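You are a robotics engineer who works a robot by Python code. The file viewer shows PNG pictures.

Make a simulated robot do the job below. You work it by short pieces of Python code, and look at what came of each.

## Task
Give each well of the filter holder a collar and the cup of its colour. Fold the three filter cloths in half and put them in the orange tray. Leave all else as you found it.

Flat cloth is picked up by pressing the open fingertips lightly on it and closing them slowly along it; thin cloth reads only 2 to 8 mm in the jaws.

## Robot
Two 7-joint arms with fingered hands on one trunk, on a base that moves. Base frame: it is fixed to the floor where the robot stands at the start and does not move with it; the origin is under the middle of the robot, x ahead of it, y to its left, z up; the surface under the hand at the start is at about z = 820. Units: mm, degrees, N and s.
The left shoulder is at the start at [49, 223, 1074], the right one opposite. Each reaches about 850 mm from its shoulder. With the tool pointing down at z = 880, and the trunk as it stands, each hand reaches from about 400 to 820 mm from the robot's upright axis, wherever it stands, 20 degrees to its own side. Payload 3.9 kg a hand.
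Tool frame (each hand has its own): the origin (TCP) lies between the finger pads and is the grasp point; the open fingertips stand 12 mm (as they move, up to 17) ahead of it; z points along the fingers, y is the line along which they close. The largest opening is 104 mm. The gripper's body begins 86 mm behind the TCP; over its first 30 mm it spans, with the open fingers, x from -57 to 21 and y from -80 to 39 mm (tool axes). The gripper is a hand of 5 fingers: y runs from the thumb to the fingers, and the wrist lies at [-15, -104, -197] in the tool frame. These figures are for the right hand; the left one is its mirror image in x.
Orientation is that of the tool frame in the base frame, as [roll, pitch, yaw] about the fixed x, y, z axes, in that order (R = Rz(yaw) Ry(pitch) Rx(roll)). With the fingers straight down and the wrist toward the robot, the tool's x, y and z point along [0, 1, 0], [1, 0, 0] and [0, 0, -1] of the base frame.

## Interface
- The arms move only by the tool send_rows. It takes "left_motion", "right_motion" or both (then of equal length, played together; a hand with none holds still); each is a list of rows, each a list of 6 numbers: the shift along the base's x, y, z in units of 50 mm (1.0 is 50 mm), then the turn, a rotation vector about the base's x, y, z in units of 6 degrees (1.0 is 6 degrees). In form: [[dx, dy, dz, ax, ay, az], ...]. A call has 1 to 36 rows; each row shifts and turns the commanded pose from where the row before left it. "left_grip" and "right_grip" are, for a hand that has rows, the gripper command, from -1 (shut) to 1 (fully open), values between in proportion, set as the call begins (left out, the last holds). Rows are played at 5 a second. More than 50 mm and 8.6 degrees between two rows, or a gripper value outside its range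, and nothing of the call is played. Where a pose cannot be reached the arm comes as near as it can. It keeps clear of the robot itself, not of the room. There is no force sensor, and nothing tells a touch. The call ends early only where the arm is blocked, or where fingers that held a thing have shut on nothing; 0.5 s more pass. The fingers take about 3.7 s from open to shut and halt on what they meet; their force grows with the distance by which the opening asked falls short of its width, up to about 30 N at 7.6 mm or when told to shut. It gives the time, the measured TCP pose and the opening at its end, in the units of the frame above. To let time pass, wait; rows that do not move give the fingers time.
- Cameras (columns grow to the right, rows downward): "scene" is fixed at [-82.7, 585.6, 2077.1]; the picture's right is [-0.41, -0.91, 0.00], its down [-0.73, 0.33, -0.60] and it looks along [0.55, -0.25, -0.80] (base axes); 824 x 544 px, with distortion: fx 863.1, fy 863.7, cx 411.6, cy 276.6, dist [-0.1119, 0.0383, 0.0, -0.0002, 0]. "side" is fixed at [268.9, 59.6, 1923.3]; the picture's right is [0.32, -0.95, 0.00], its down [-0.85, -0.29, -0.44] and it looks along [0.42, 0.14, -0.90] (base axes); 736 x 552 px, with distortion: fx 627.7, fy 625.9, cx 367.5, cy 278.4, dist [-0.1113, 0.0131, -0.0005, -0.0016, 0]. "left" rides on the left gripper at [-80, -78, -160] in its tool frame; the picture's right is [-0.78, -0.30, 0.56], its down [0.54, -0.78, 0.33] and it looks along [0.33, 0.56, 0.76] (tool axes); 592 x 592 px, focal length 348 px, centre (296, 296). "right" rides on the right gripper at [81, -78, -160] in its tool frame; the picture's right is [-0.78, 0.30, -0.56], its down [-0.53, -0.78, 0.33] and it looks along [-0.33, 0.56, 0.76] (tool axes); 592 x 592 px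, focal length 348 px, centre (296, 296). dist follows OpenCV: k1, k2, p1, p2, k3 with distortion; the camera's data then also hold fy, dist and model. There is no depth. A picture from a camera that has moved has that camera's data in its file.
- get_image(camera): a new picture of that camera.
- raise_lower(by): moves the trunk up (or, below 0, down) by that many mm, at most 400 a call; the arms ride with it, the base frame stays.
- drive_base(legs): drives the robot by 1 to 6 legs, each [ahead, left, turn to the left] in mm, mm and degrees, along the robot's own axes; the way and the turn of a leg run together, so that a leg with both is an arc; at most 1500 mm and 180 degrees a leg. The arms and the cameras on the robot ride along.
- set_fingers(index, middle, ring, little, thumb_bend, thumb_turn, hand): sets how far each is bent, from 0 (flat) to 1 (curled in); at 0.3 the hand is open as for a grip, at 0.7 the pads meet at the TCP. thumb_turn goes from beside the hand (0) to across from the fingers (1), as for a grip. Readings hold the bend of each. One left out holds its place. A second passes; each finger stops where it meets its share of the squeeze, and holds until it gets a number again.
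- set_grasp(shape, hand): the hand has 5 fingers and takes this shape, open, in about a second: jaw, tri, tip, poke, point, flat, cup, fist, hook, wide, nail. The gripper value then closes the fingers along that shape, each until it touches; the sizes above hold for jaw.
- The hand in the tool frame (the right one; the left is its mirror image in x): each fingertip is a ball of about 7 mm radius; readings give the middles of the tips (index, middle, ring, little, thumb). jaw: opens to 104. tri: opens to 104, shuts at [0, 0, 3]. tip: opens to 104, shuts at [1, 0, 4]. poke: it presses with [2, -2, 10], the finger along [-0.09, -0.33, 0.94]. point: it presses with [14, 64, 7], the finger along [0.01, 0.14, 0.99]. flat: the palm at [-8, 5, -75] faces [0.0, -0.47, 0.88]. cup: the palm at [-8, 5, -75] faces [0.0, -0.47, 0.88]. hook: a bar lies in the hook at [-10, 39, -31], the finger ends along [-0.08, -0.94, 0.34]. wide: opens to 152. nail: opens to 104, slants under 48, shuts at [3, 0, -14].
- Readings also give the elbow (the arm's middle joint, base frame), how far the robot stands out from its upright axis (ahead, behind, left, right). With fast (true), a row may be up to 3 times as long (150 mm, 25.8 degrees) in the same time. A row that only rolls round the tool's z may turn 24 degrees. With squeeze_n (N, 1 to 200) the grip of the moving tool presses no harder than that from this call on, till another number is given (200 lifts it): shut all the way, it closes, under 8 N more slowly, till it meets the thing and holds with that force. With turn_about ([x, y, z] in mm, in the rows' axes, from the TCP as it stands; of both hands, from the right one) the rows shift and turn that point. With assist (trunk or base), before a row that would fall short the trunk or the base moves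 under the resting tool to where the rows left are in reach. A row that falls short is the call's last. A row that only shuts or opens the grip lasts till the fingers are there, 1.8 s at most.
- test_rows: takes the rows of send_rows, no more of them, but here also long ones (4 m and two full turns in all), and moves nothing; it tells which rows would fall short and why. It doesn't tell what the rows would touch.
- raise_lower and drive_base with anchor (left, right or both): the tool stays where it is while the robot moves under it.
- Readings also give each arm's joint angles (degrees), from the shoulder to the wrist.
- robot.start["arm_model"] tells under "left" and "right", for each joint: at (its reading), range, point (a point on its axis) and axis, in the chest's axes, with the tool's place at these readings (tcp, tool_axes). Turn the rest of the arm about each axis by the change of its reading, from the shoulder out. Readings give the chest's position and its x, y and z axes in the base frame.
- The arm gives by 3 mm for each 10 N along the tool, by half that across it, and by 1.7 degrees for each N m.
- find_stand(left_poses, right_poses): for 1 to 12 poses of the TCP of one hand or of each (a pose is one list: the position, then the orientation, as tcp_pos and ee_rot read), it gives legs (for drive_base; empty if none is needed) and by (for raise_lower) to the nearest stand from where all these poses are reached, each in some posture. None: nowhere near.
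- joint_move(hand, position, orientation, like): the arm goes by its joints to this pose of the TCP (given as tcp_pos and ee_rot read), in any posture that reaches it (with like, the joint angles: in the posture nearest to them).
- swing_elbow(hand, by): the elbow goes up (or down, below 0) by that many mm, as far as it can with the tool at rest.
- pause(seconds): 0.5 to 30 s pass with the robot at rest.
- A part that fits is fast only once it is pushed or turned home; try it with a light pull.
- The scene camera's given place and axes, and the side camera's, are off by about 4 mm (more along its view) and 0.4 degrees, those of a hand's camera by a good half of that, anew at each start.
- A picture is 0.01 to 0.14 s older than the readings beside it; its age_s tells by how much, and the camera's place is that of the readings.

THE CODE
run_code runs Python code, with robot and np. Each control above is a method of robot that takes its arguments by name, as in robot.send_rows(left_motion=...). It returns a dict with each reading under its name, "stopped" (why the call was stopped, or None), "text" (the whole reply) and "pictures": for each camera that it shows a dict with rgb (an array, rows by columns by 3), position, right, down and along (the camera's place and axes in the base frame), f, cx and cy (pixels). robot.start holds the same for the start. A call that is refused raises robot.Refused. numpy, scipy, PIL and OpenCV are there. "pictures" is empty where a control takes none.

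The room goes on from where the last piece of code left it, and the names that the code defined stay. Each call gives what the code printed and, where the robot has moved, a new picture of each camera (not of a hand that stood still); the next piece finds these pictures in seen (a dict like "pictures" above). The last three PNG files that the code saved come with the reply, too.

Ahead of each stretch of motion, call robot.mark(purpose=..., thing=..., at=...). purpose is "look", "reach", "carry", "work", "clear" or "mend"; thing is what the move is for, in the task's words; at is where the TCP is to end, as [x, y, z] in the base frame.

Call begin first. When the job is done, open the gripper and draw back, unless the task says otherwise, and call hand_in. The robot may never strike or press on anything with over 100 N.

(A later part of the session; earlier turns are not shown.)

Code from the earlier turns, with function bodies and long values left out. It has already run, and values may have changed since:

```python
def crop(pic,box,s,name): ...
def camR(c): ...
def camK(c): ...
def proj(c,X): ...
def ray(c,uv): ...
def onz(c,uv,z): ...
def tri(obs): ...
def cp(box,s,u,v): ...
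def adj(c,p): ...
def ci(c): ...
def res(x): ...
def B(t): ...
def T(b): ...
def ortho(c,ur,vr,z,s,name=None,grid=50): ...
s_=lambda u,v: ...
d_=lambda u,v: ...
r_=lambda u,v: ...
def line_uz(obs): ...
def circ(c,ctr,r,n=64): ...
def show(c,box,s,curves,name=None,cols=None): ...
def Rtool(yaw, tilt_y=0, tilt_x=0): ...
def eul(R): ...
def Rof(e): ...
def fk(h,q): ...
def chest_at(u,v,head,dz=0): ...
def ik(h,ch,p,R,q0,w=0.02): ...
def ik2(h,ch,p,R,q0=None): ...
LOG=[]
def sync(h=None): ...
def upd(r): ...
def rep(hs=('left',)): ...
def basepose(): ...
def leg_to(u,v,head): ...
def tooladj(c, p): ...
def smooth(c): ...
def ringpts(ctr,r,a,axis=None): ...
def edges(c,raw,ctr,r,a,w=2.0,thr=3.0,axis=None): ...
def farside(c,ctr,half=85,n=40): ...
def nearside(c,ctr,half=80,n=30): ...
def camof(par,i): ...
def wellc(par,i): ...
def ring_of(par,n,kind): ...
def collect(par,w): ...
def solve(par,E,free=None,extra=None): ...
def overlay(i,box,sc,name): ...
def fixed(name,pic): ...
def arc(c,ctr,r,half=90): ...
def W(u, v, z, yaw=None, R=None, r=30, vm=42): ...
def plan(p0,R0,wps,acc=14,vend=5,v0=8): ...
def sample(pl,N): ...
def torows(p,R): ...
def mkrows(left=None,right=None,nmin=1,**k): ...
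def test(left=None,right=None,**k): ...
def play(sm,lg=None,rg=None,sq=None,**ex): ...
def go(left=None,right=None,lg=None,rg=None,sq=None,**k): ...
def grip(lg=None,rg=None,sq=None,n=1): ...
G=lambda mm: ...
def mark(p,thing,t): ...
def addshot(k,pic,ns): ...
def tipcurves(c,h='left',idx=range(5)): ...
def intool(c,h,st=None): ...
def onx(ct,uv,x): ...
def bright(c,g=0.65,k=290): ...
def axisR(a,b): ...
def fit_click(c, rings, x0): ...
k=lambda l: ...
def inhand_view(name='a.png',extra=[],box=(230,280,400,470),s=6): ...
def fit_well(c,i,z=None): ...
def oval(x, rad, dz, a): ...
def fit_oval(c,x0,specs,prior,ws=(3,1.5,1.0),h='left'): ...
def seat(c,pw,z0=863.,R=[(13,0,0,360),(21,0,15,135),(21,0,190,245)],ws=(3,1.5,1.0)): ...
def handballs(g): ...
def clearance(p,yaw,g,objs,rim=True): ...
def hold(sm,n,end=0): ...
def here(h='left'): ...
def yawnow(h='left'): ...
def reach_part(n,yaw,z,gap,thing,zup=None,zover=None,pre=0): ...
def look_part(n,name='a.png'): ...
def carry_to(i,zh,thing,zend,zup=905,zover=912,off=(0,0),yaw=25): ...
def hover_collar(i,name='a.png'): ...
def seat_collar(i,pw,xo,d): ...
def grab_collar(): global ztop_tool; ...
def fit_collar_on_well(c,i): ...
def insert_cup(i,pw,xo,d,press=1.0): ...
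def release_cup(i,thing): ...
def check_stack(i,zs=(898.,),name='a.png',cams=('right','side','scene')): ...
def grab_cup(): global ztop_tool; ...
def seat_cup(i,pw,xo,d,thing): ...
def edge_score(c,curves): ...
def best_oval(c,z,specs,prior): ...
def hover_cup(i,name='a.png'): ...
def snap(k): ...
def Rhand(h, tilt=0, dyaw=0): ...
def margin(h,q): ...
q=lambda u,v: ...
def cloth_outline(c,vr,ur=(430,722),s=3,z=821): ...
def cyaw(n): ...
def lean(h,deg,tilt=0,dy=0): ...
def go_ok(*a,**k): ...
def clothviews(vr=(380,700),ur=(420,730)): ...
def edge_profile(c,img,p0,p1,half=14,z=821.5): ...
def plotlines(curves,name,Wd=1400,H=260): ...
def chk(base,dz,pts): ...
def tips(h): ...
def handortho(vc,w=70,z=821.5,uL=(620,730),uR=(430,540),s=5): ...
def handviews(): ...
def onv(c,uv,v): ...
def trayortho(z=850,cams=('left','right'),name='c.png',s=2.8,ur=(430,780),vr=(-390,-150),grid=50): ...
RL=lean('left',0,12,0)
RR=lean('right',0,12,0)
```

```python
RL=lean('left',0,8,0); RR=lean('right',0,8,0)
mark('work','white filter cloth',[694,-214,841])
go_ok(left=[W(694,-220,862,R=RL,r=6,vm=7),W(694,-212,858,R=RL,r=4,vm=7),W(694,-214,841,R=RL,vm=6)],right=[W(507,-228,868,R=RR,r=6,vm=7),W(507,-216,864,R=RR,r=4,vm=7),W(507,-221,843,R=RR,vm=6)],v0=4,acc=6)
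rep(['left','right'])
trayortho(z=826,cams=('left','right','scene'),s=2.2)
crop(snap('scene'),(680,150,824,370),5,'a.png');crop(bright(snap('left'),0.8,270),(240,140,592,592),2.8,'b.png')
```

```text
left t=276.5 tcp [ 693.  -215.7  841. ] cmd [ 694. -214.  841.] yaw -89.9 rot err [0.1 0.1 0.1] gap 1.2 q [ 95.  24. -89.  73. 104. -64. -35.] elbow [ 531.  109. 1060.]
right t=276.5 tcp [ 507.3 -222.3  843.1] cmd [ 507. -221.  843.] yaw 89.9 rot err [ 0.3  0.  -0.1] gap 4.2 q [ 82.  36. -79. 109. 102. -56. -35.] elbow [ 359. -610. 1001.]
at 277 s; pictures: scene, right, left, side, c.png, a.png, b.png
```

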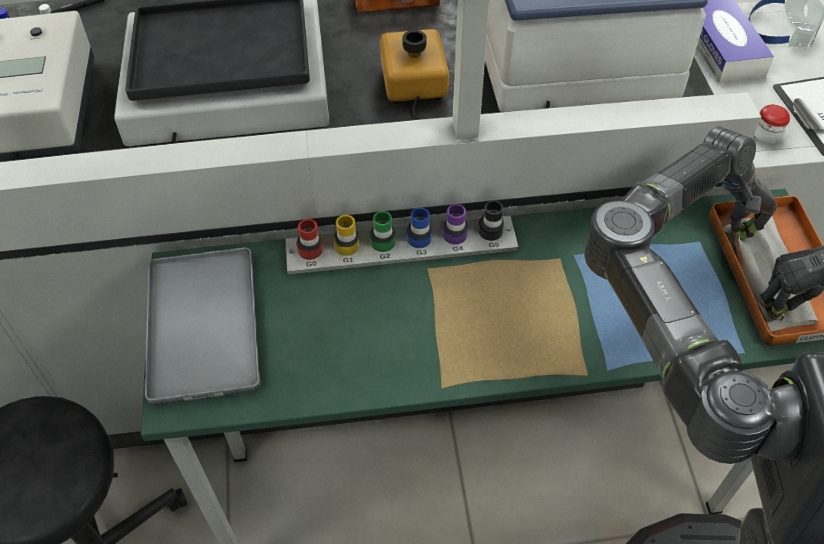

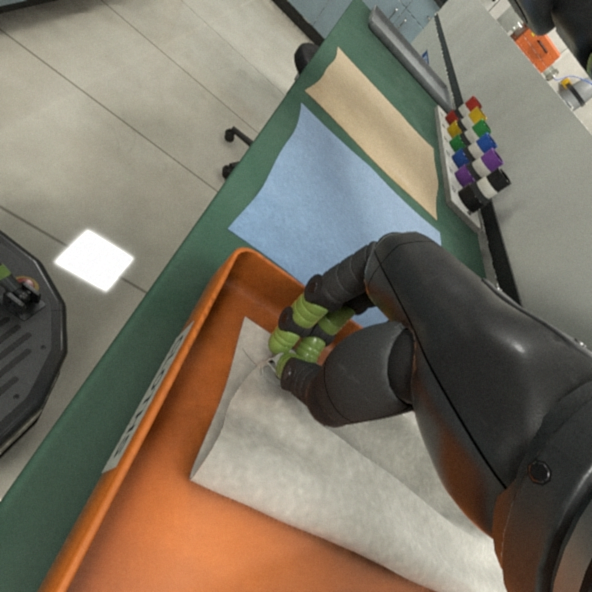

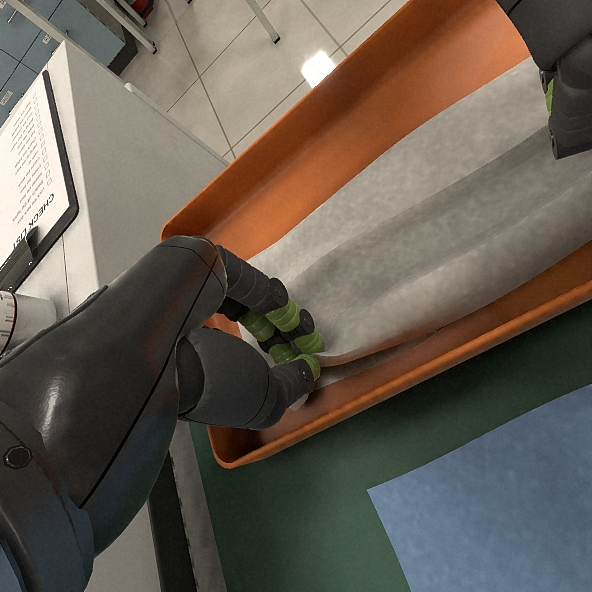

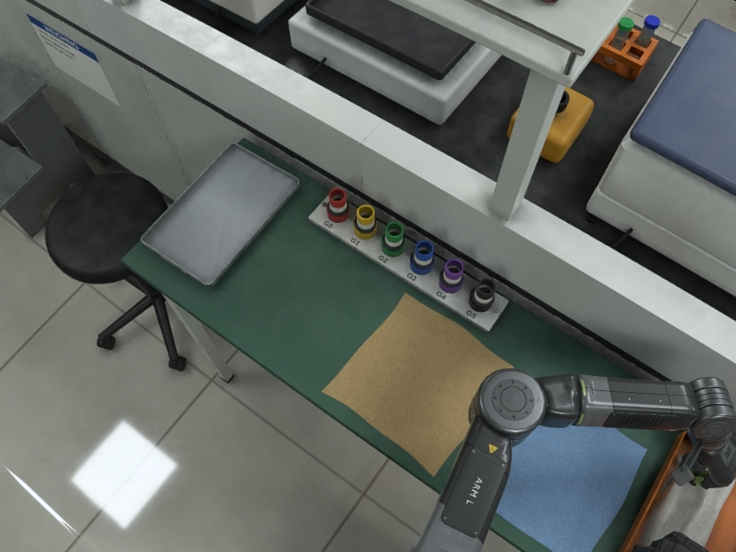

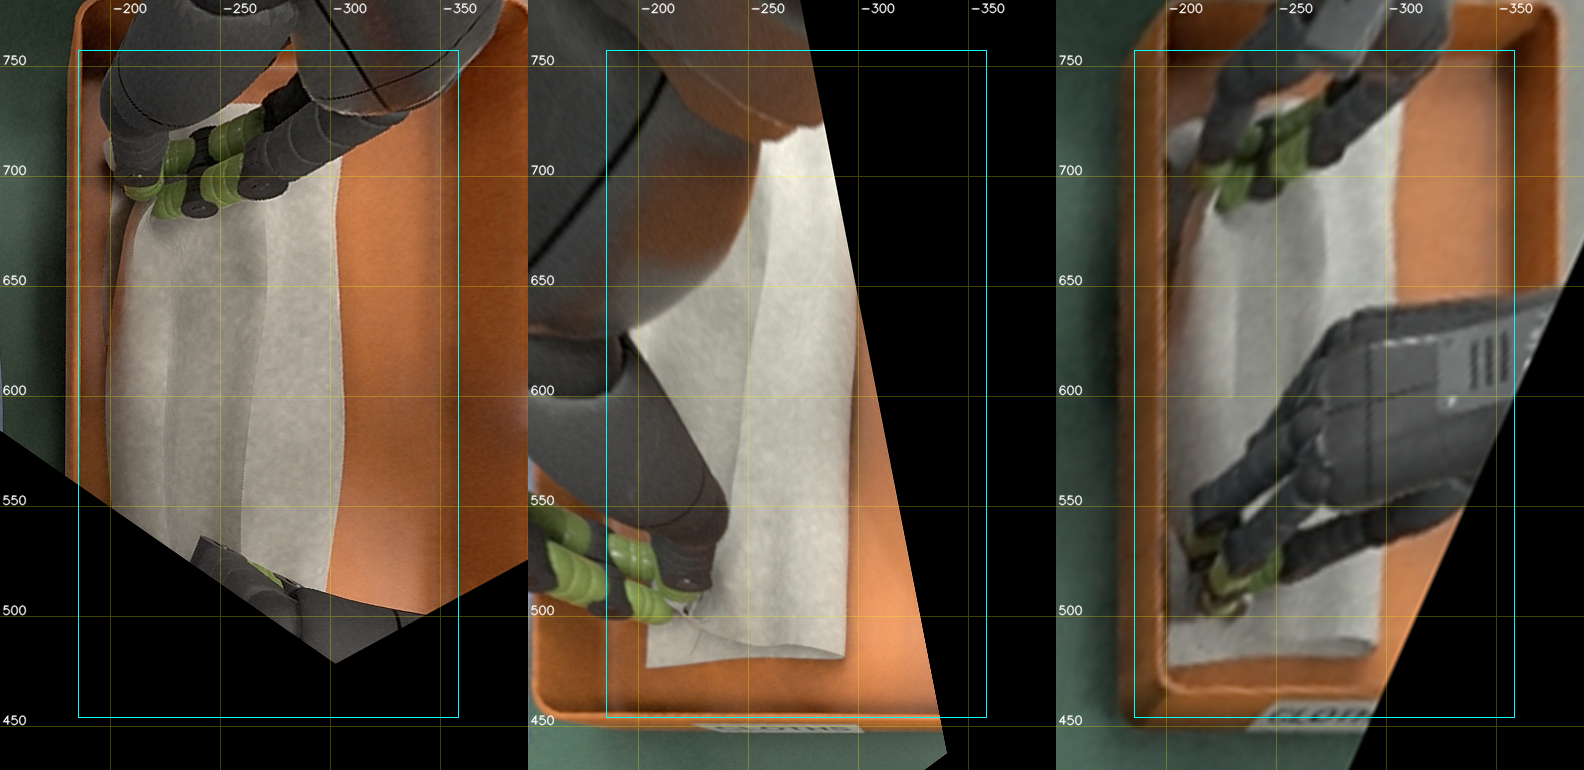

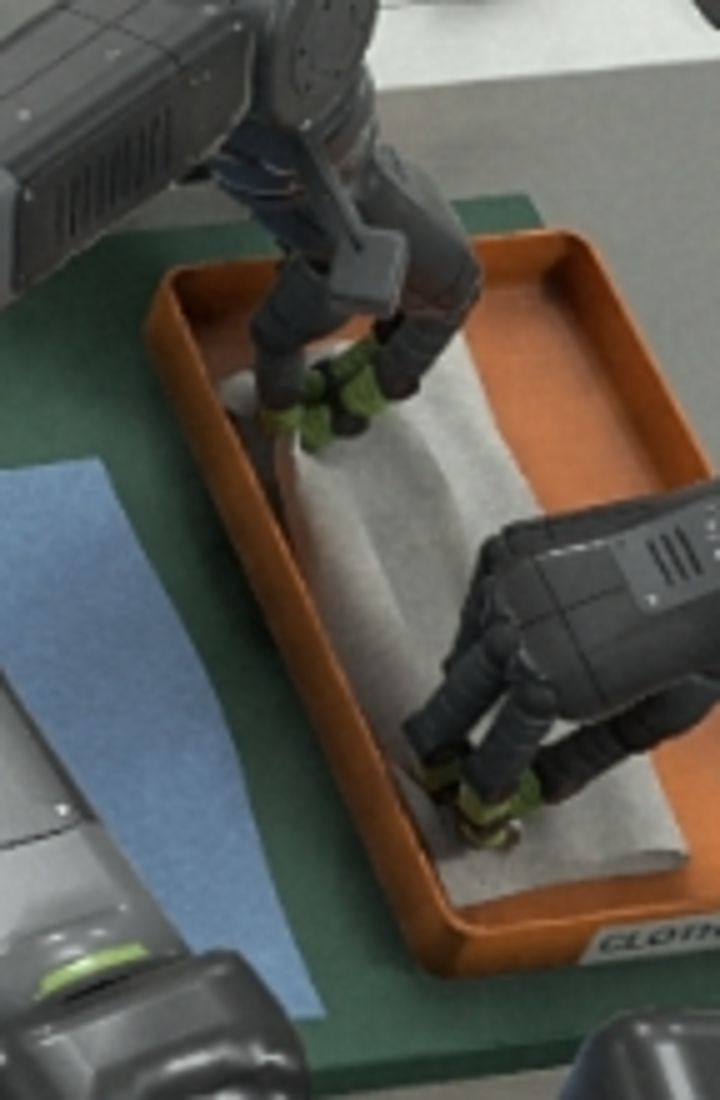

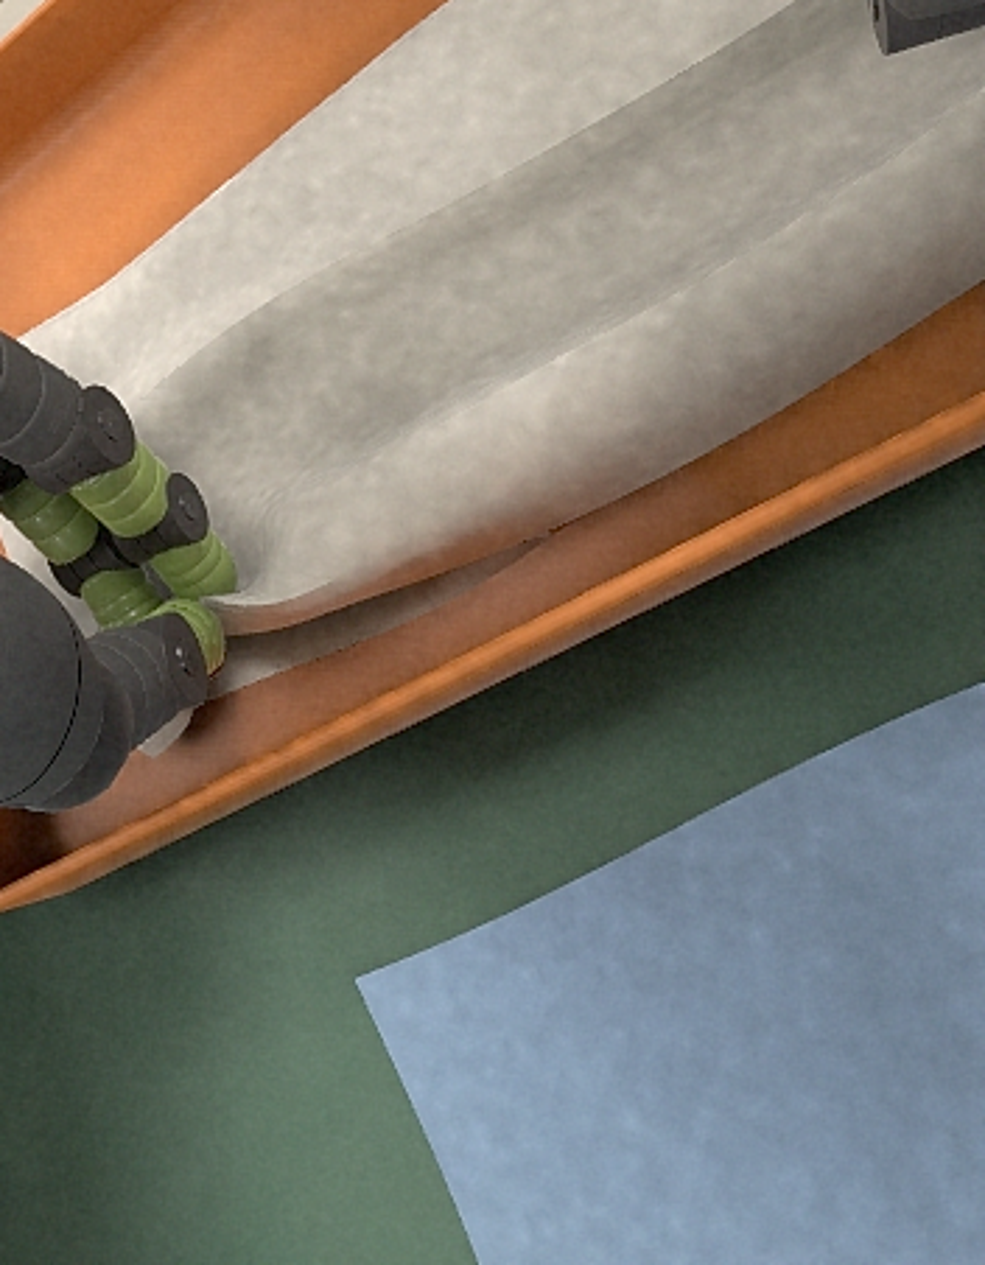

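```python
RL=lean('left',1.8,0,0); RR=lean('right',1.8,0,0)
mark('work','white filter cloth',[694,-227,841])
go_ok(left=[W(694,-227,842,R=RL,vm=4)],right=[W(508,-229,843,R=RR,vm=4)],lg=G(26),rg=G(26),nmin=5,v0=4,acc=6)
rep(['left','right']);print(tips('left'),tips('right'))
trayortho(z=826,cams=('left','right','scene'),s=2.2)
handviews()
```

```text
left t=279.9 tcp [ 693.1 -228.8  842.9] cmd [ 694. -227.  842.] yaw -89.9 rot err [-0.   0.   0.1] gap 27.2 q [ 91.  28. -85.  75. 106. -58. -39.] elbow [ 526.  126. 1039.]
right t=279.9 tcp [ 507.8 -230.4  842.7] cmd [ 508. -229.  843.] yaw 89.9 rot err [ 0.3  0.  -0.1] gap 26.7 q [ 86.  34. -82. 109. 100. -59. -31.] elbow [ 370. -603. 1019.]
[[ 684.6 -248.5  840. ]
 [ 702.3 -249.2  839.8]
 [ 692.9 -207.2  838.9]] [[ 498.9 -209.4  838.9]
 [ 516.5 -209.7  840.1]
 [ 507.2 -250.9  838.7]]
at 280 s; pictures: scene, right, left, side, c.png, a.png, b.png
```

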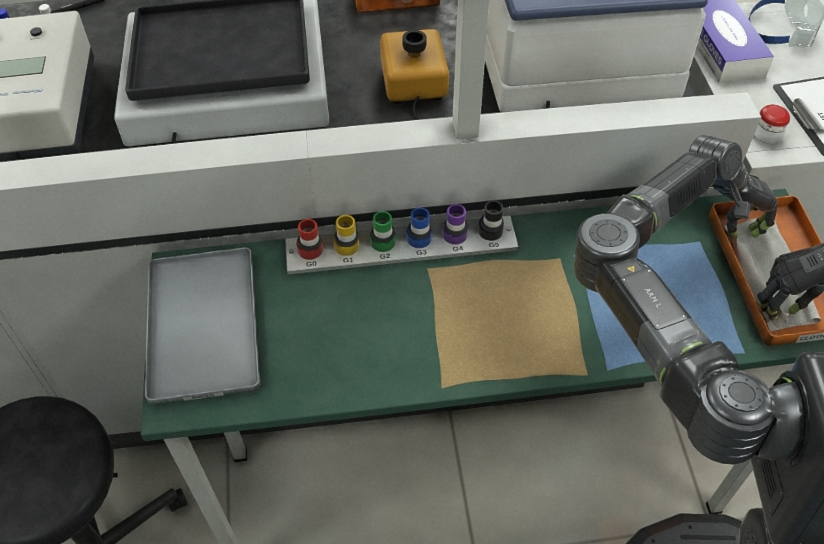

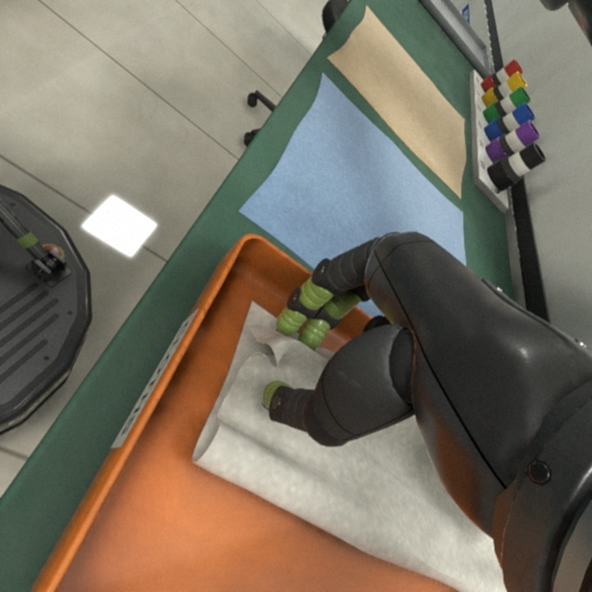

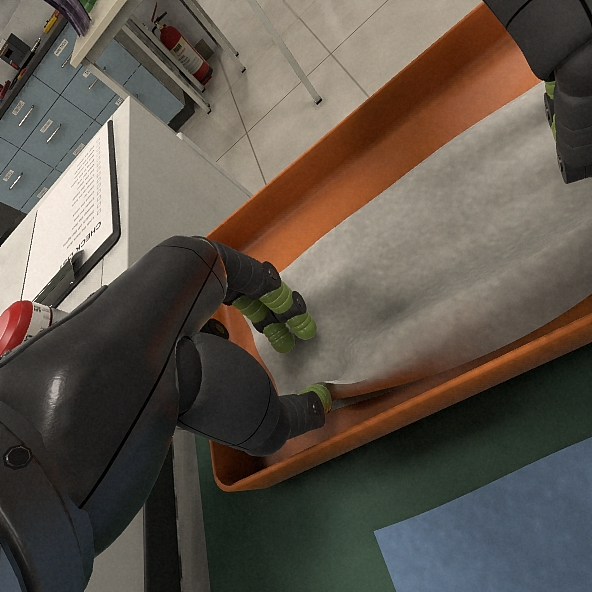

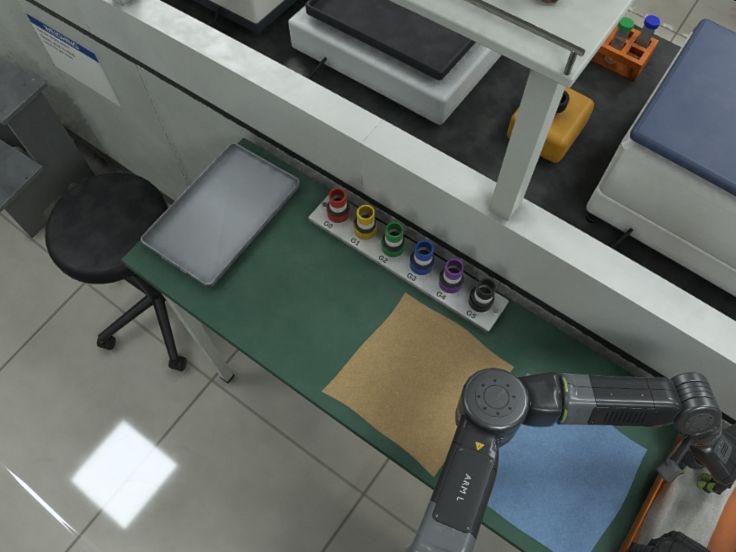

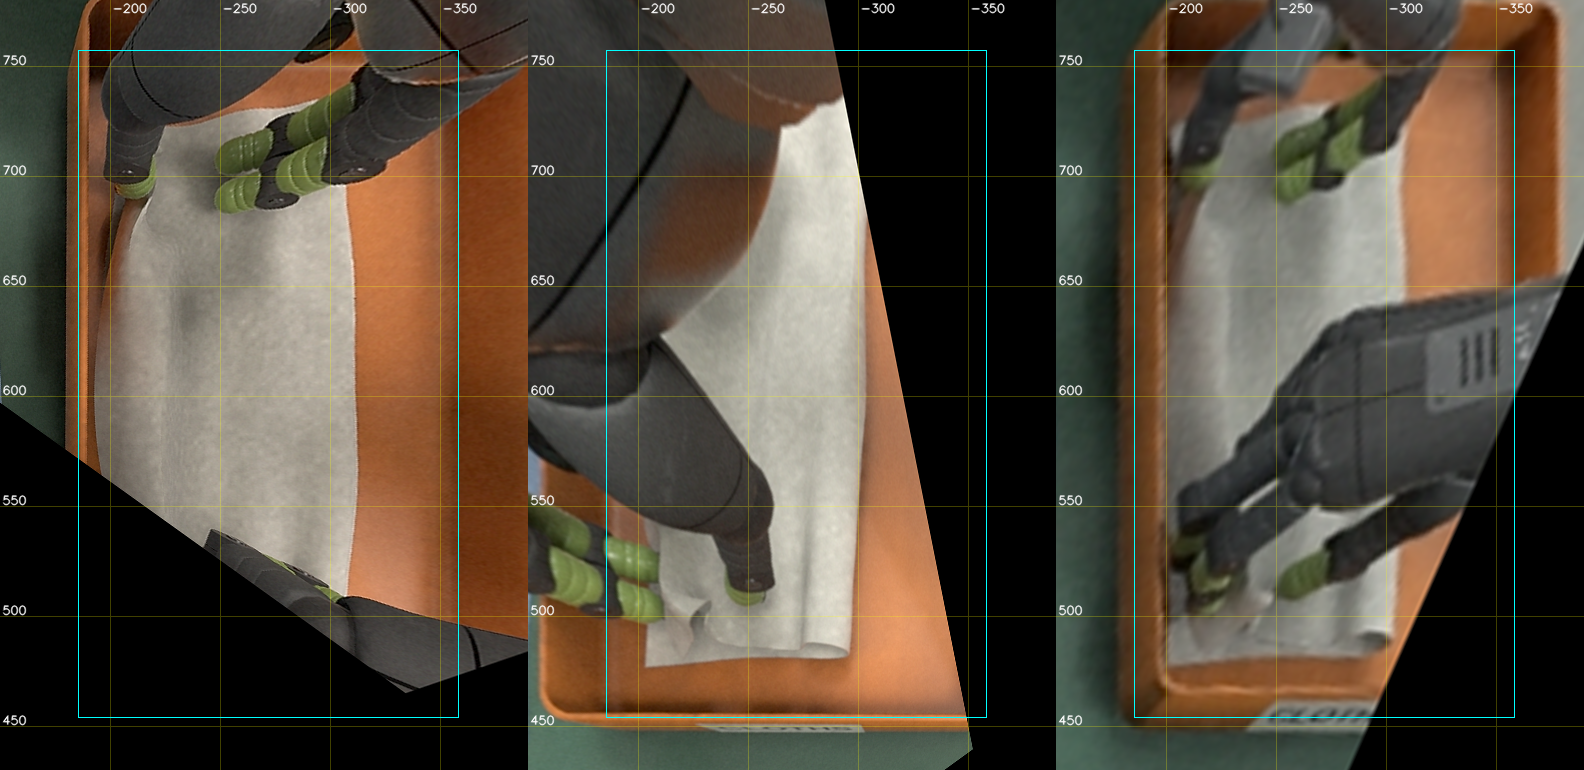

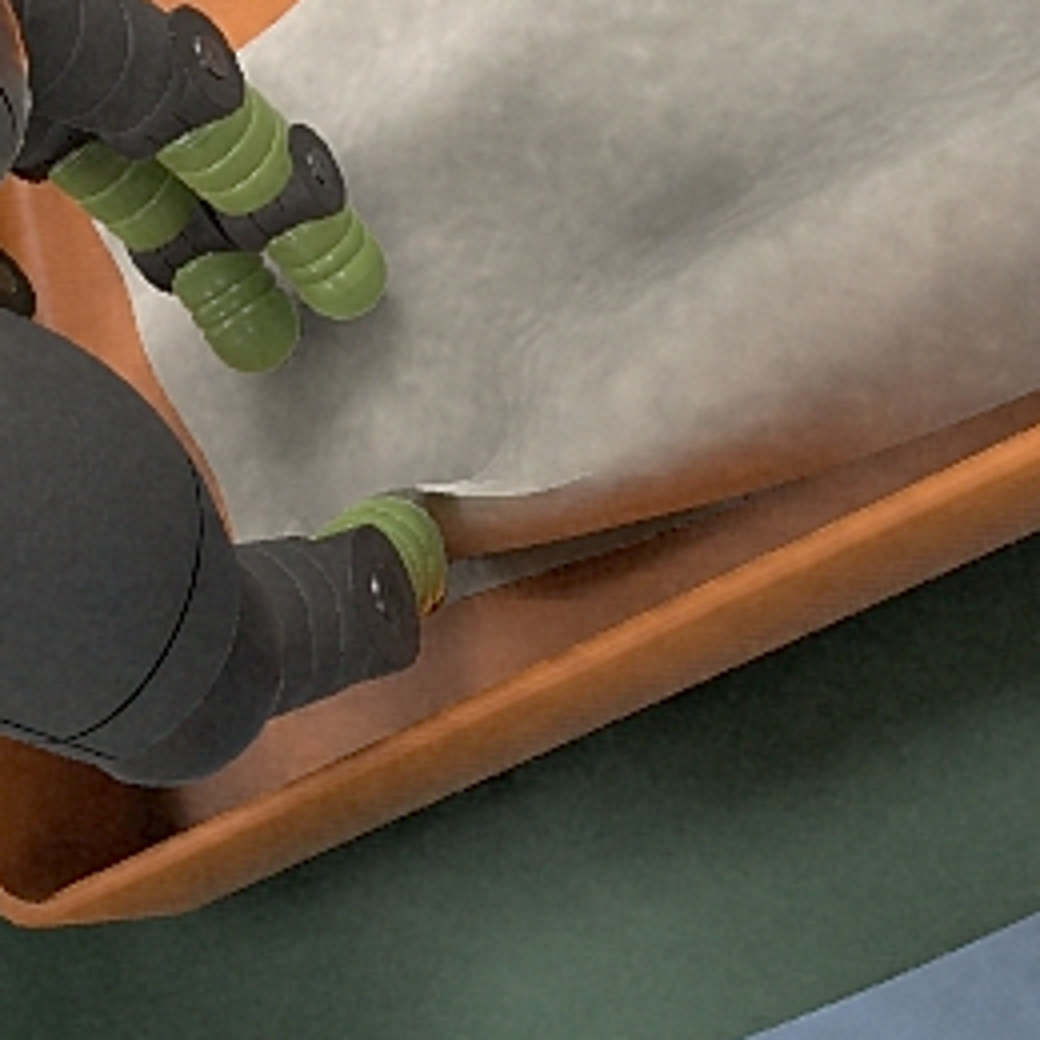

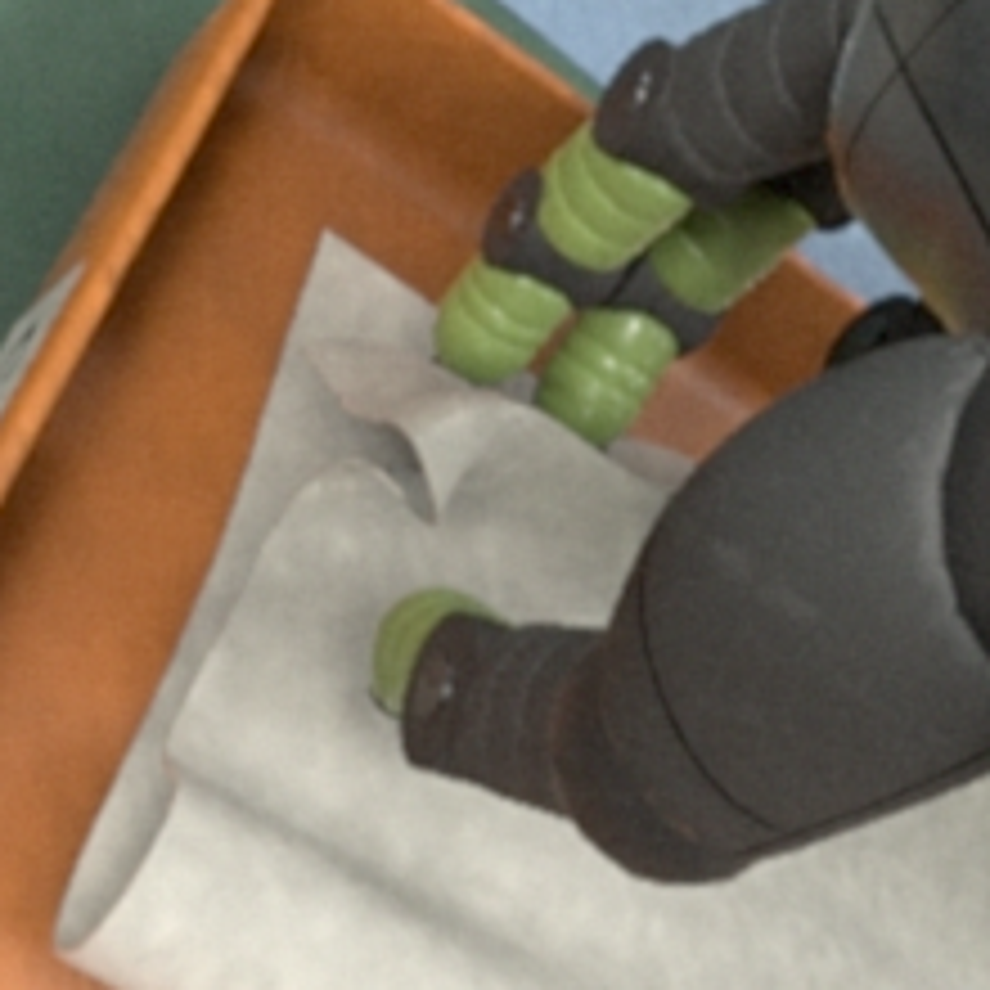

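```python
mark('work','white filter cloth',[694,-237,834])
go_ok(left=[W(694,-226,834.5,R=RL,vm=3)],right=[W(508,-230,834.5,R=RR,vm=3)],v0=4,acc=6)
rep(['left','right']);print(tips('left'),tips('right'))
go_ok(left=[W(694,-236,834.5,R=RL,vm=3)],right=[W(508,-246,834.5,R=RR,vm=3)],lg=G(46),rg=G(58),nmin=6,v0=4,acc=6)
rep(['left','right']);print(tips('left'),tips('right'))
trayortho(z=826,cams=('left','right','scene'),s=2.2)
handviews()
```

```text
left t=280.8 tcp [ 692.6 -227.6  836.7] cmd [ 694.  -226.   834.5] yaw -89.8 rot err [-0.  -0.1  0.2] gap 27.3 q [ 90.  28. -85.  75. 106. -58. -39.] elbow [ 526.  127. 1036.]
right t=280.8 tcp [ 507.8 -231.2  837.8] cmd [ 508.  -230.   834.5] yaw 89.9 rot err [ 0.3 -0.2 -0.1] gap 26.9 q [ 85.  34. -83. 109.  99. -59. -31.] elbow [ 368. -604. 1016.]
[[ 684.2 -247.4  833.8]
 [ 701.9 -248.   833.7]
 [ 692.5 -206.1  832.7]] [[ 498.9 -210.3  833.9]
 [ 516.5 -210.5  835.3]
 [ 507.3 -251.7  833.8]]
left t=282.5 tcp [ 692.  -237.5  834.8] cmd [ 694.  -236.   834.5] yaw -89.9 rot err [ 0.1 -0.   0.1] gap 33.3 q [ 91.  26. -86.  74. 107. -57. -39.] elbow [ 527.  118. 1039.]
right t=282.5 tcp [ 507.9 -247.   837.5] cmd [ 508.  -246.   834.5] yaw 89.9 rot err [ 0.1 -0.1 -0.1] gap 57.9 q [ 85.  36. -82. 109. 100. -60. -33.] elbow [ 359. -614. 1017.]
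[[ 683.9 -258.1  832.2]
 [ 701.4 -258.5  833.6]
 [ 691.2 -221.1  833.3]] [[ 499.2 -209.6  834.6]
 [ 516.7 -210.6  834.4]
 [ 507.7 -286.7  833.8]]
at 283 s; pictures: scene, right, left, side, c.png, a.png, b.png
```

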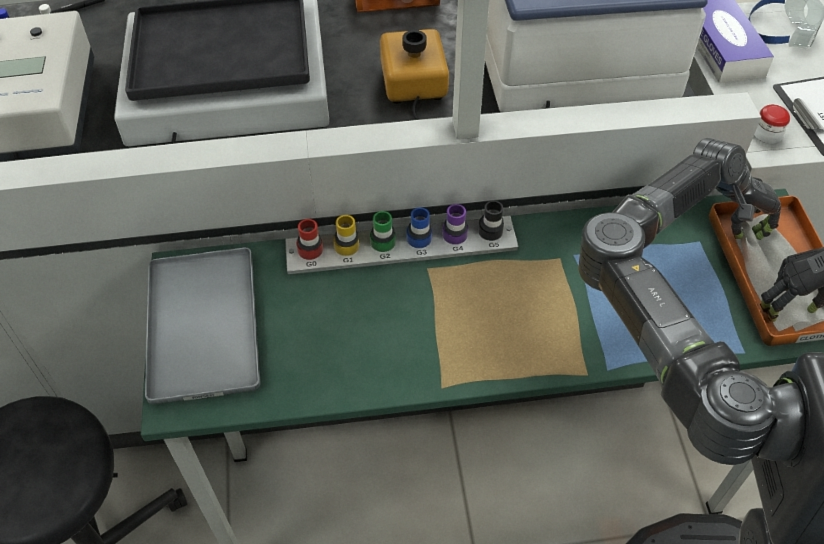

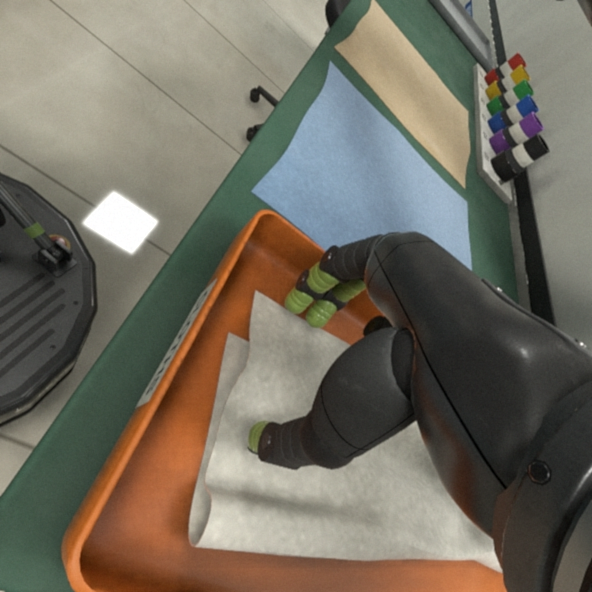

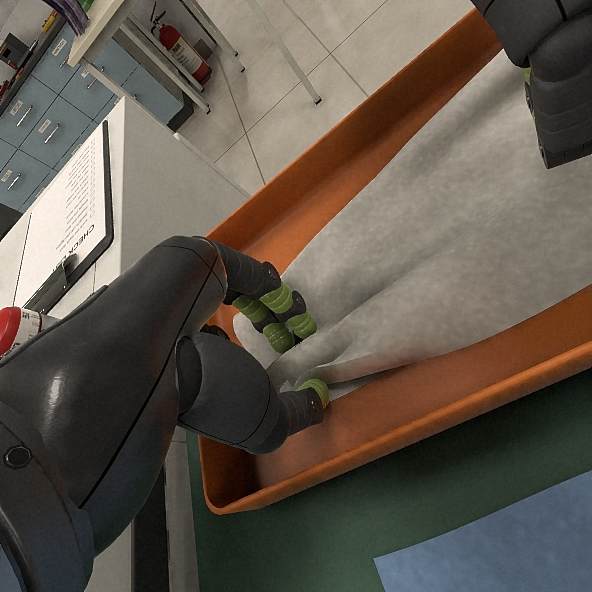

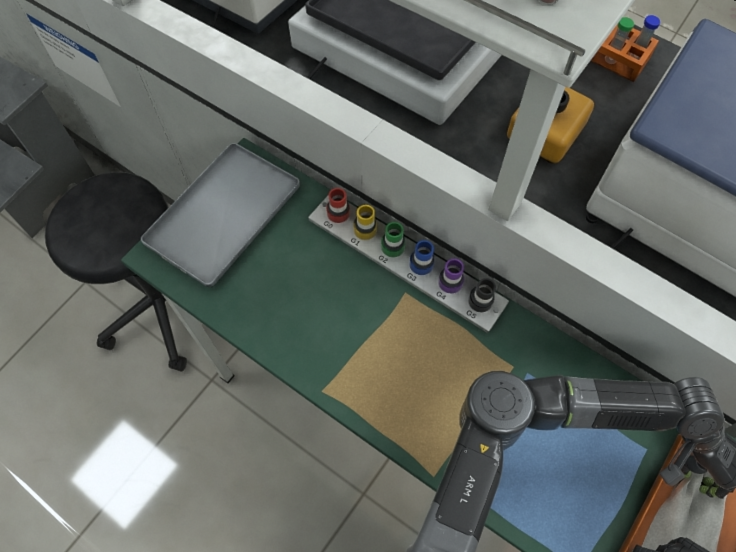

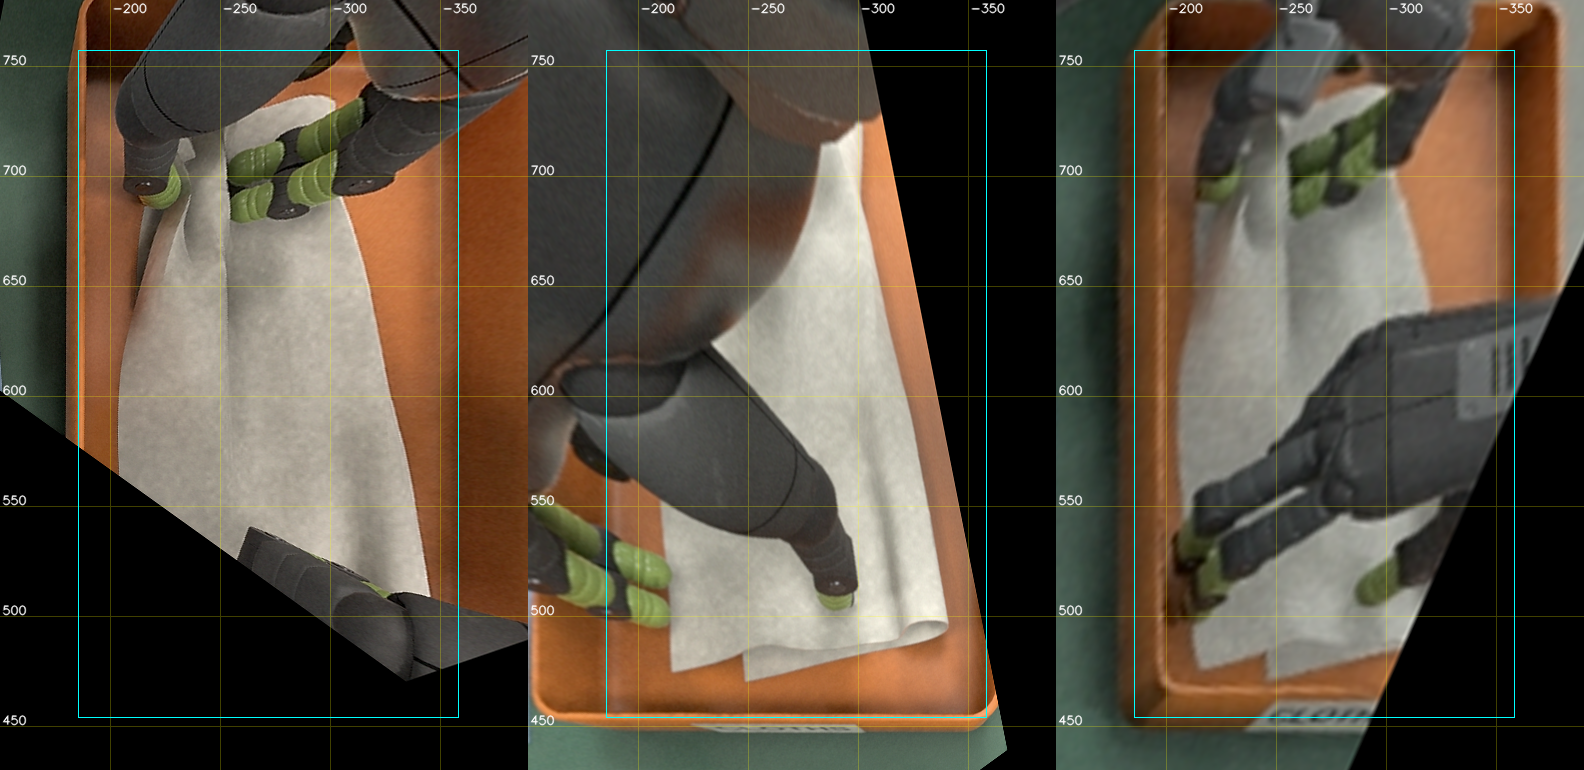

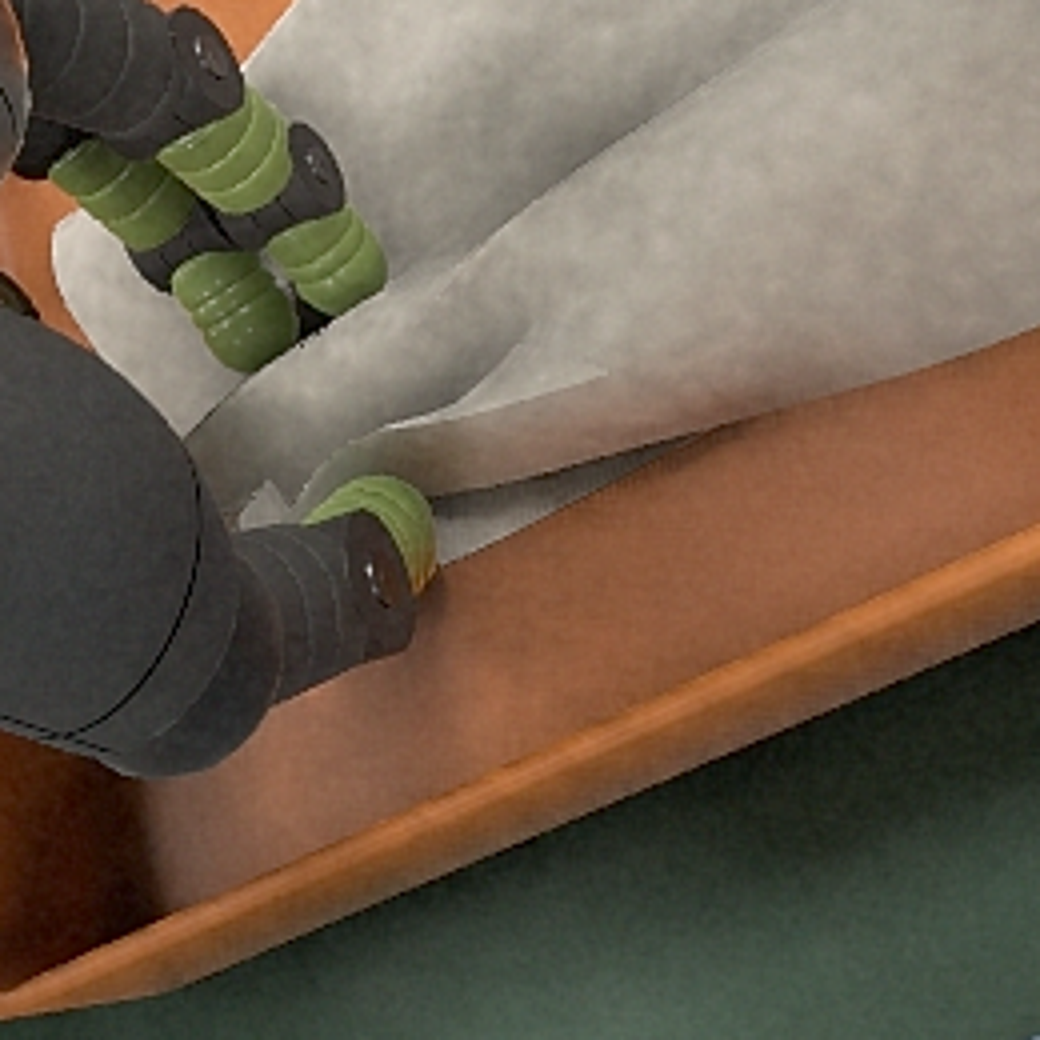

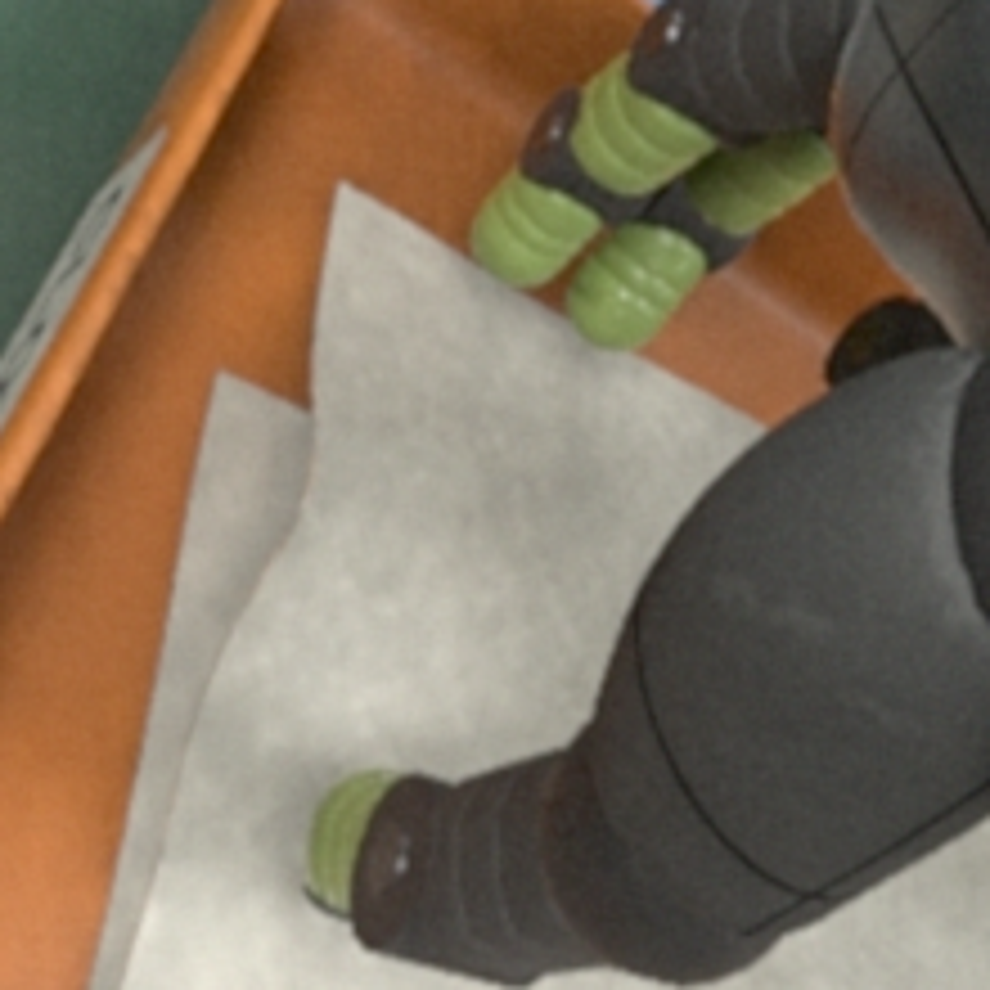

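```python
print(LOG[-1]['text'])
for r in LOG[-4:]: print(r['time'],r['left_bend'],r['left_fingertips'],r['left_finger_gap'],r['right_bend'])
r=robot.get_image(camera='left');print(r['text'][:900])
```

```text
time: 282.5
left_tcp_pos: [592.3, -429.4, 834.8]
left_ee_rot: [178.3, 0.0, -16.9]
left_finger_gap: 33.3
left_shape: tri
left_bend: [0.6, 0.6, 0.98, 0.99, 0.59, 1.0]
left_fingertips: [[-8.1, 20.5, 3.2], [9.4, 21.0, 1.8], [25.3, -6.8, -59.7], [36.0, -7.4, -65.7], [-0.7, -16.4, 1.0]]
left_joint angles: [90.6, 26.1, -86.2, 73.6, 106.8, -56.8, -39.2]
left_elbow: [539.0, -41.0, 1039.0]
right_tcp_pos: [413.5, -384.7, 837.5]
right_ee_rot: [178.1, 0.1, 162.9]
right_finger_gap: 57.9
right_shape: tri
right_bend: [0.47, 0.48, 0.96, 0.97, 0.49, 1.0]
right_fingertips: [[8.8, 37.3, 4.1], [-8.7, 36.3, 4.3], [-25.1, -7.1, -55.3], [-37.1, -7.9, -61.7], [0.1, -39.8, 2.4]]
right_joint angles: [84.8, 36.5, -82.0, 109.4, 100.4, -59.9, -33.4]
right_elbow: [164.0, -692.0, 1017.0]
left joints allow a turn about the tool's z of: [60.0, -190.0]
right joints allow a turn about the tool's z of: [170.0, -160.0]
trunk travel left (down, up): [-197.0, 194.0]
robot x, y, heading: [67.2, -189.6, -27.5]
stands out: [640.0, 420.0, 420.0, 470.0]
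chest position: [77.8, -193.4, 1080.3]
chest axes: [[0.8783, -0.4582, -0.1368], [0.4625, 0.8866, -0.0001], [0.1213, -0.0632, 0.9906]]
276.5 [0.7, 0.71, 1.0, 1.0, 0.71, 1.0] [[-8.7, 6.7, 3.5], [9.2, 4.9, 2.9], [24.9, -5.7, -65.4], [36.2, -5.1, -69.7], [-1.1, -4.4, 1.1]] 1.2 [0.71, 0.71, 1.0, 1.0, 0.69, 1.0]
279.9 [0.6, 0.6, 0.95, 0.96, 0.6, 1.0] [[-8.5, 19.6, 3.5], [9.2, 20.3, 3.7], [25.2, -7.4, -54.7], [35.7, -8.2, -62.2], [-0.1, -21.7, 3.3]] 27.2 [0.6, 0.6, 0.95, 0.96, 0.6, 1.0]
280.8 [0.6, 0.6, 0.95, 0.96, 0.59, 1.0] [[-8.5, 19.6, 3.5], [9.2, 20.3, 3.7], [25.2, -7.4, -54.7], [35.7, -8.2, -62.2], [-0.1, -21.7, 3.3]] 27.3 [0.6, 0.6, 0.95, 0.96, 0.6, 1.0]
282.5 [0.6, 0.6, 0.98, 0.99, 0.59, 1.0] [[-8.1, 20.5, 3.2], [9.4, 21.0, 1.8], [25.3, -6.8, -59.7], [36.0, -7.4, -65.7], [-0.7, -16.4, 1.0]] 33.3 [0.47, 0.48, 0.96, 0.97, 0.49, 1.0]
taken
at 283 s; pictures: none, as the robot has not moved
```

```python
RL=lean('left',2.0,0,0); RR=lean('right',-1.2,0,3)
mark('mend','white filter cloth',[692,-230,835])
go_ok(left=[W(693,-236,851,R=RL,vm=8)],right=[W(508,-245,845,R=RR,vm=5)],v0=6)
go_ok(left=[W(692,-229,851,R=RL,r=3,vm=3),W(692,-229,835.5,R=RL,vm=5)],right=[W(506,-229.5,845,R=RR,r=3,vm=5),W(506,-229.5,834,R=RR,vm=4)],lg=G(14),rg=G(37),sq=12,nmin=8)
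rep(['left','right']);print(tips('left'),tips('right'))
handviews();handortho(-245,z=825,uL=(640,750),uR=(450,560))
```

```text
left t=286.5 tcp [ 690.  -231.1  836.9] cmd [ 692.  -229.   835.5] yaw -89.9 rot err [ 0.2 -0.1  0.1] gap 13.6 q [ 90.  28. -85.  75. 106. -57. -39.] elbow [ 526.  126. 1038.]
right t=286.5 tcp [ 506.5 -231.8  836.7] cmd [ 506.  -229.5  834. ] yaw 93.0 rot err [ 0.5 -0.3  0. ] gap 37.0 q [ 86.  32. -83. 108.  99. -62. -33.] elbow [ 375. -595. 1019.]
[[ 681.4 -245.5  834.4]
 [ 699.  -245.1  833.1]
 [ 690.  -216.7  834.2]] [[ 497.  -207.2  832.5]
 [ 513.8 -206.4  832.6]
 [ 507.6 -258.2  834.7]]
at 287 s; pictures: scene, right, left, side, a.png, b.png, c.png
```

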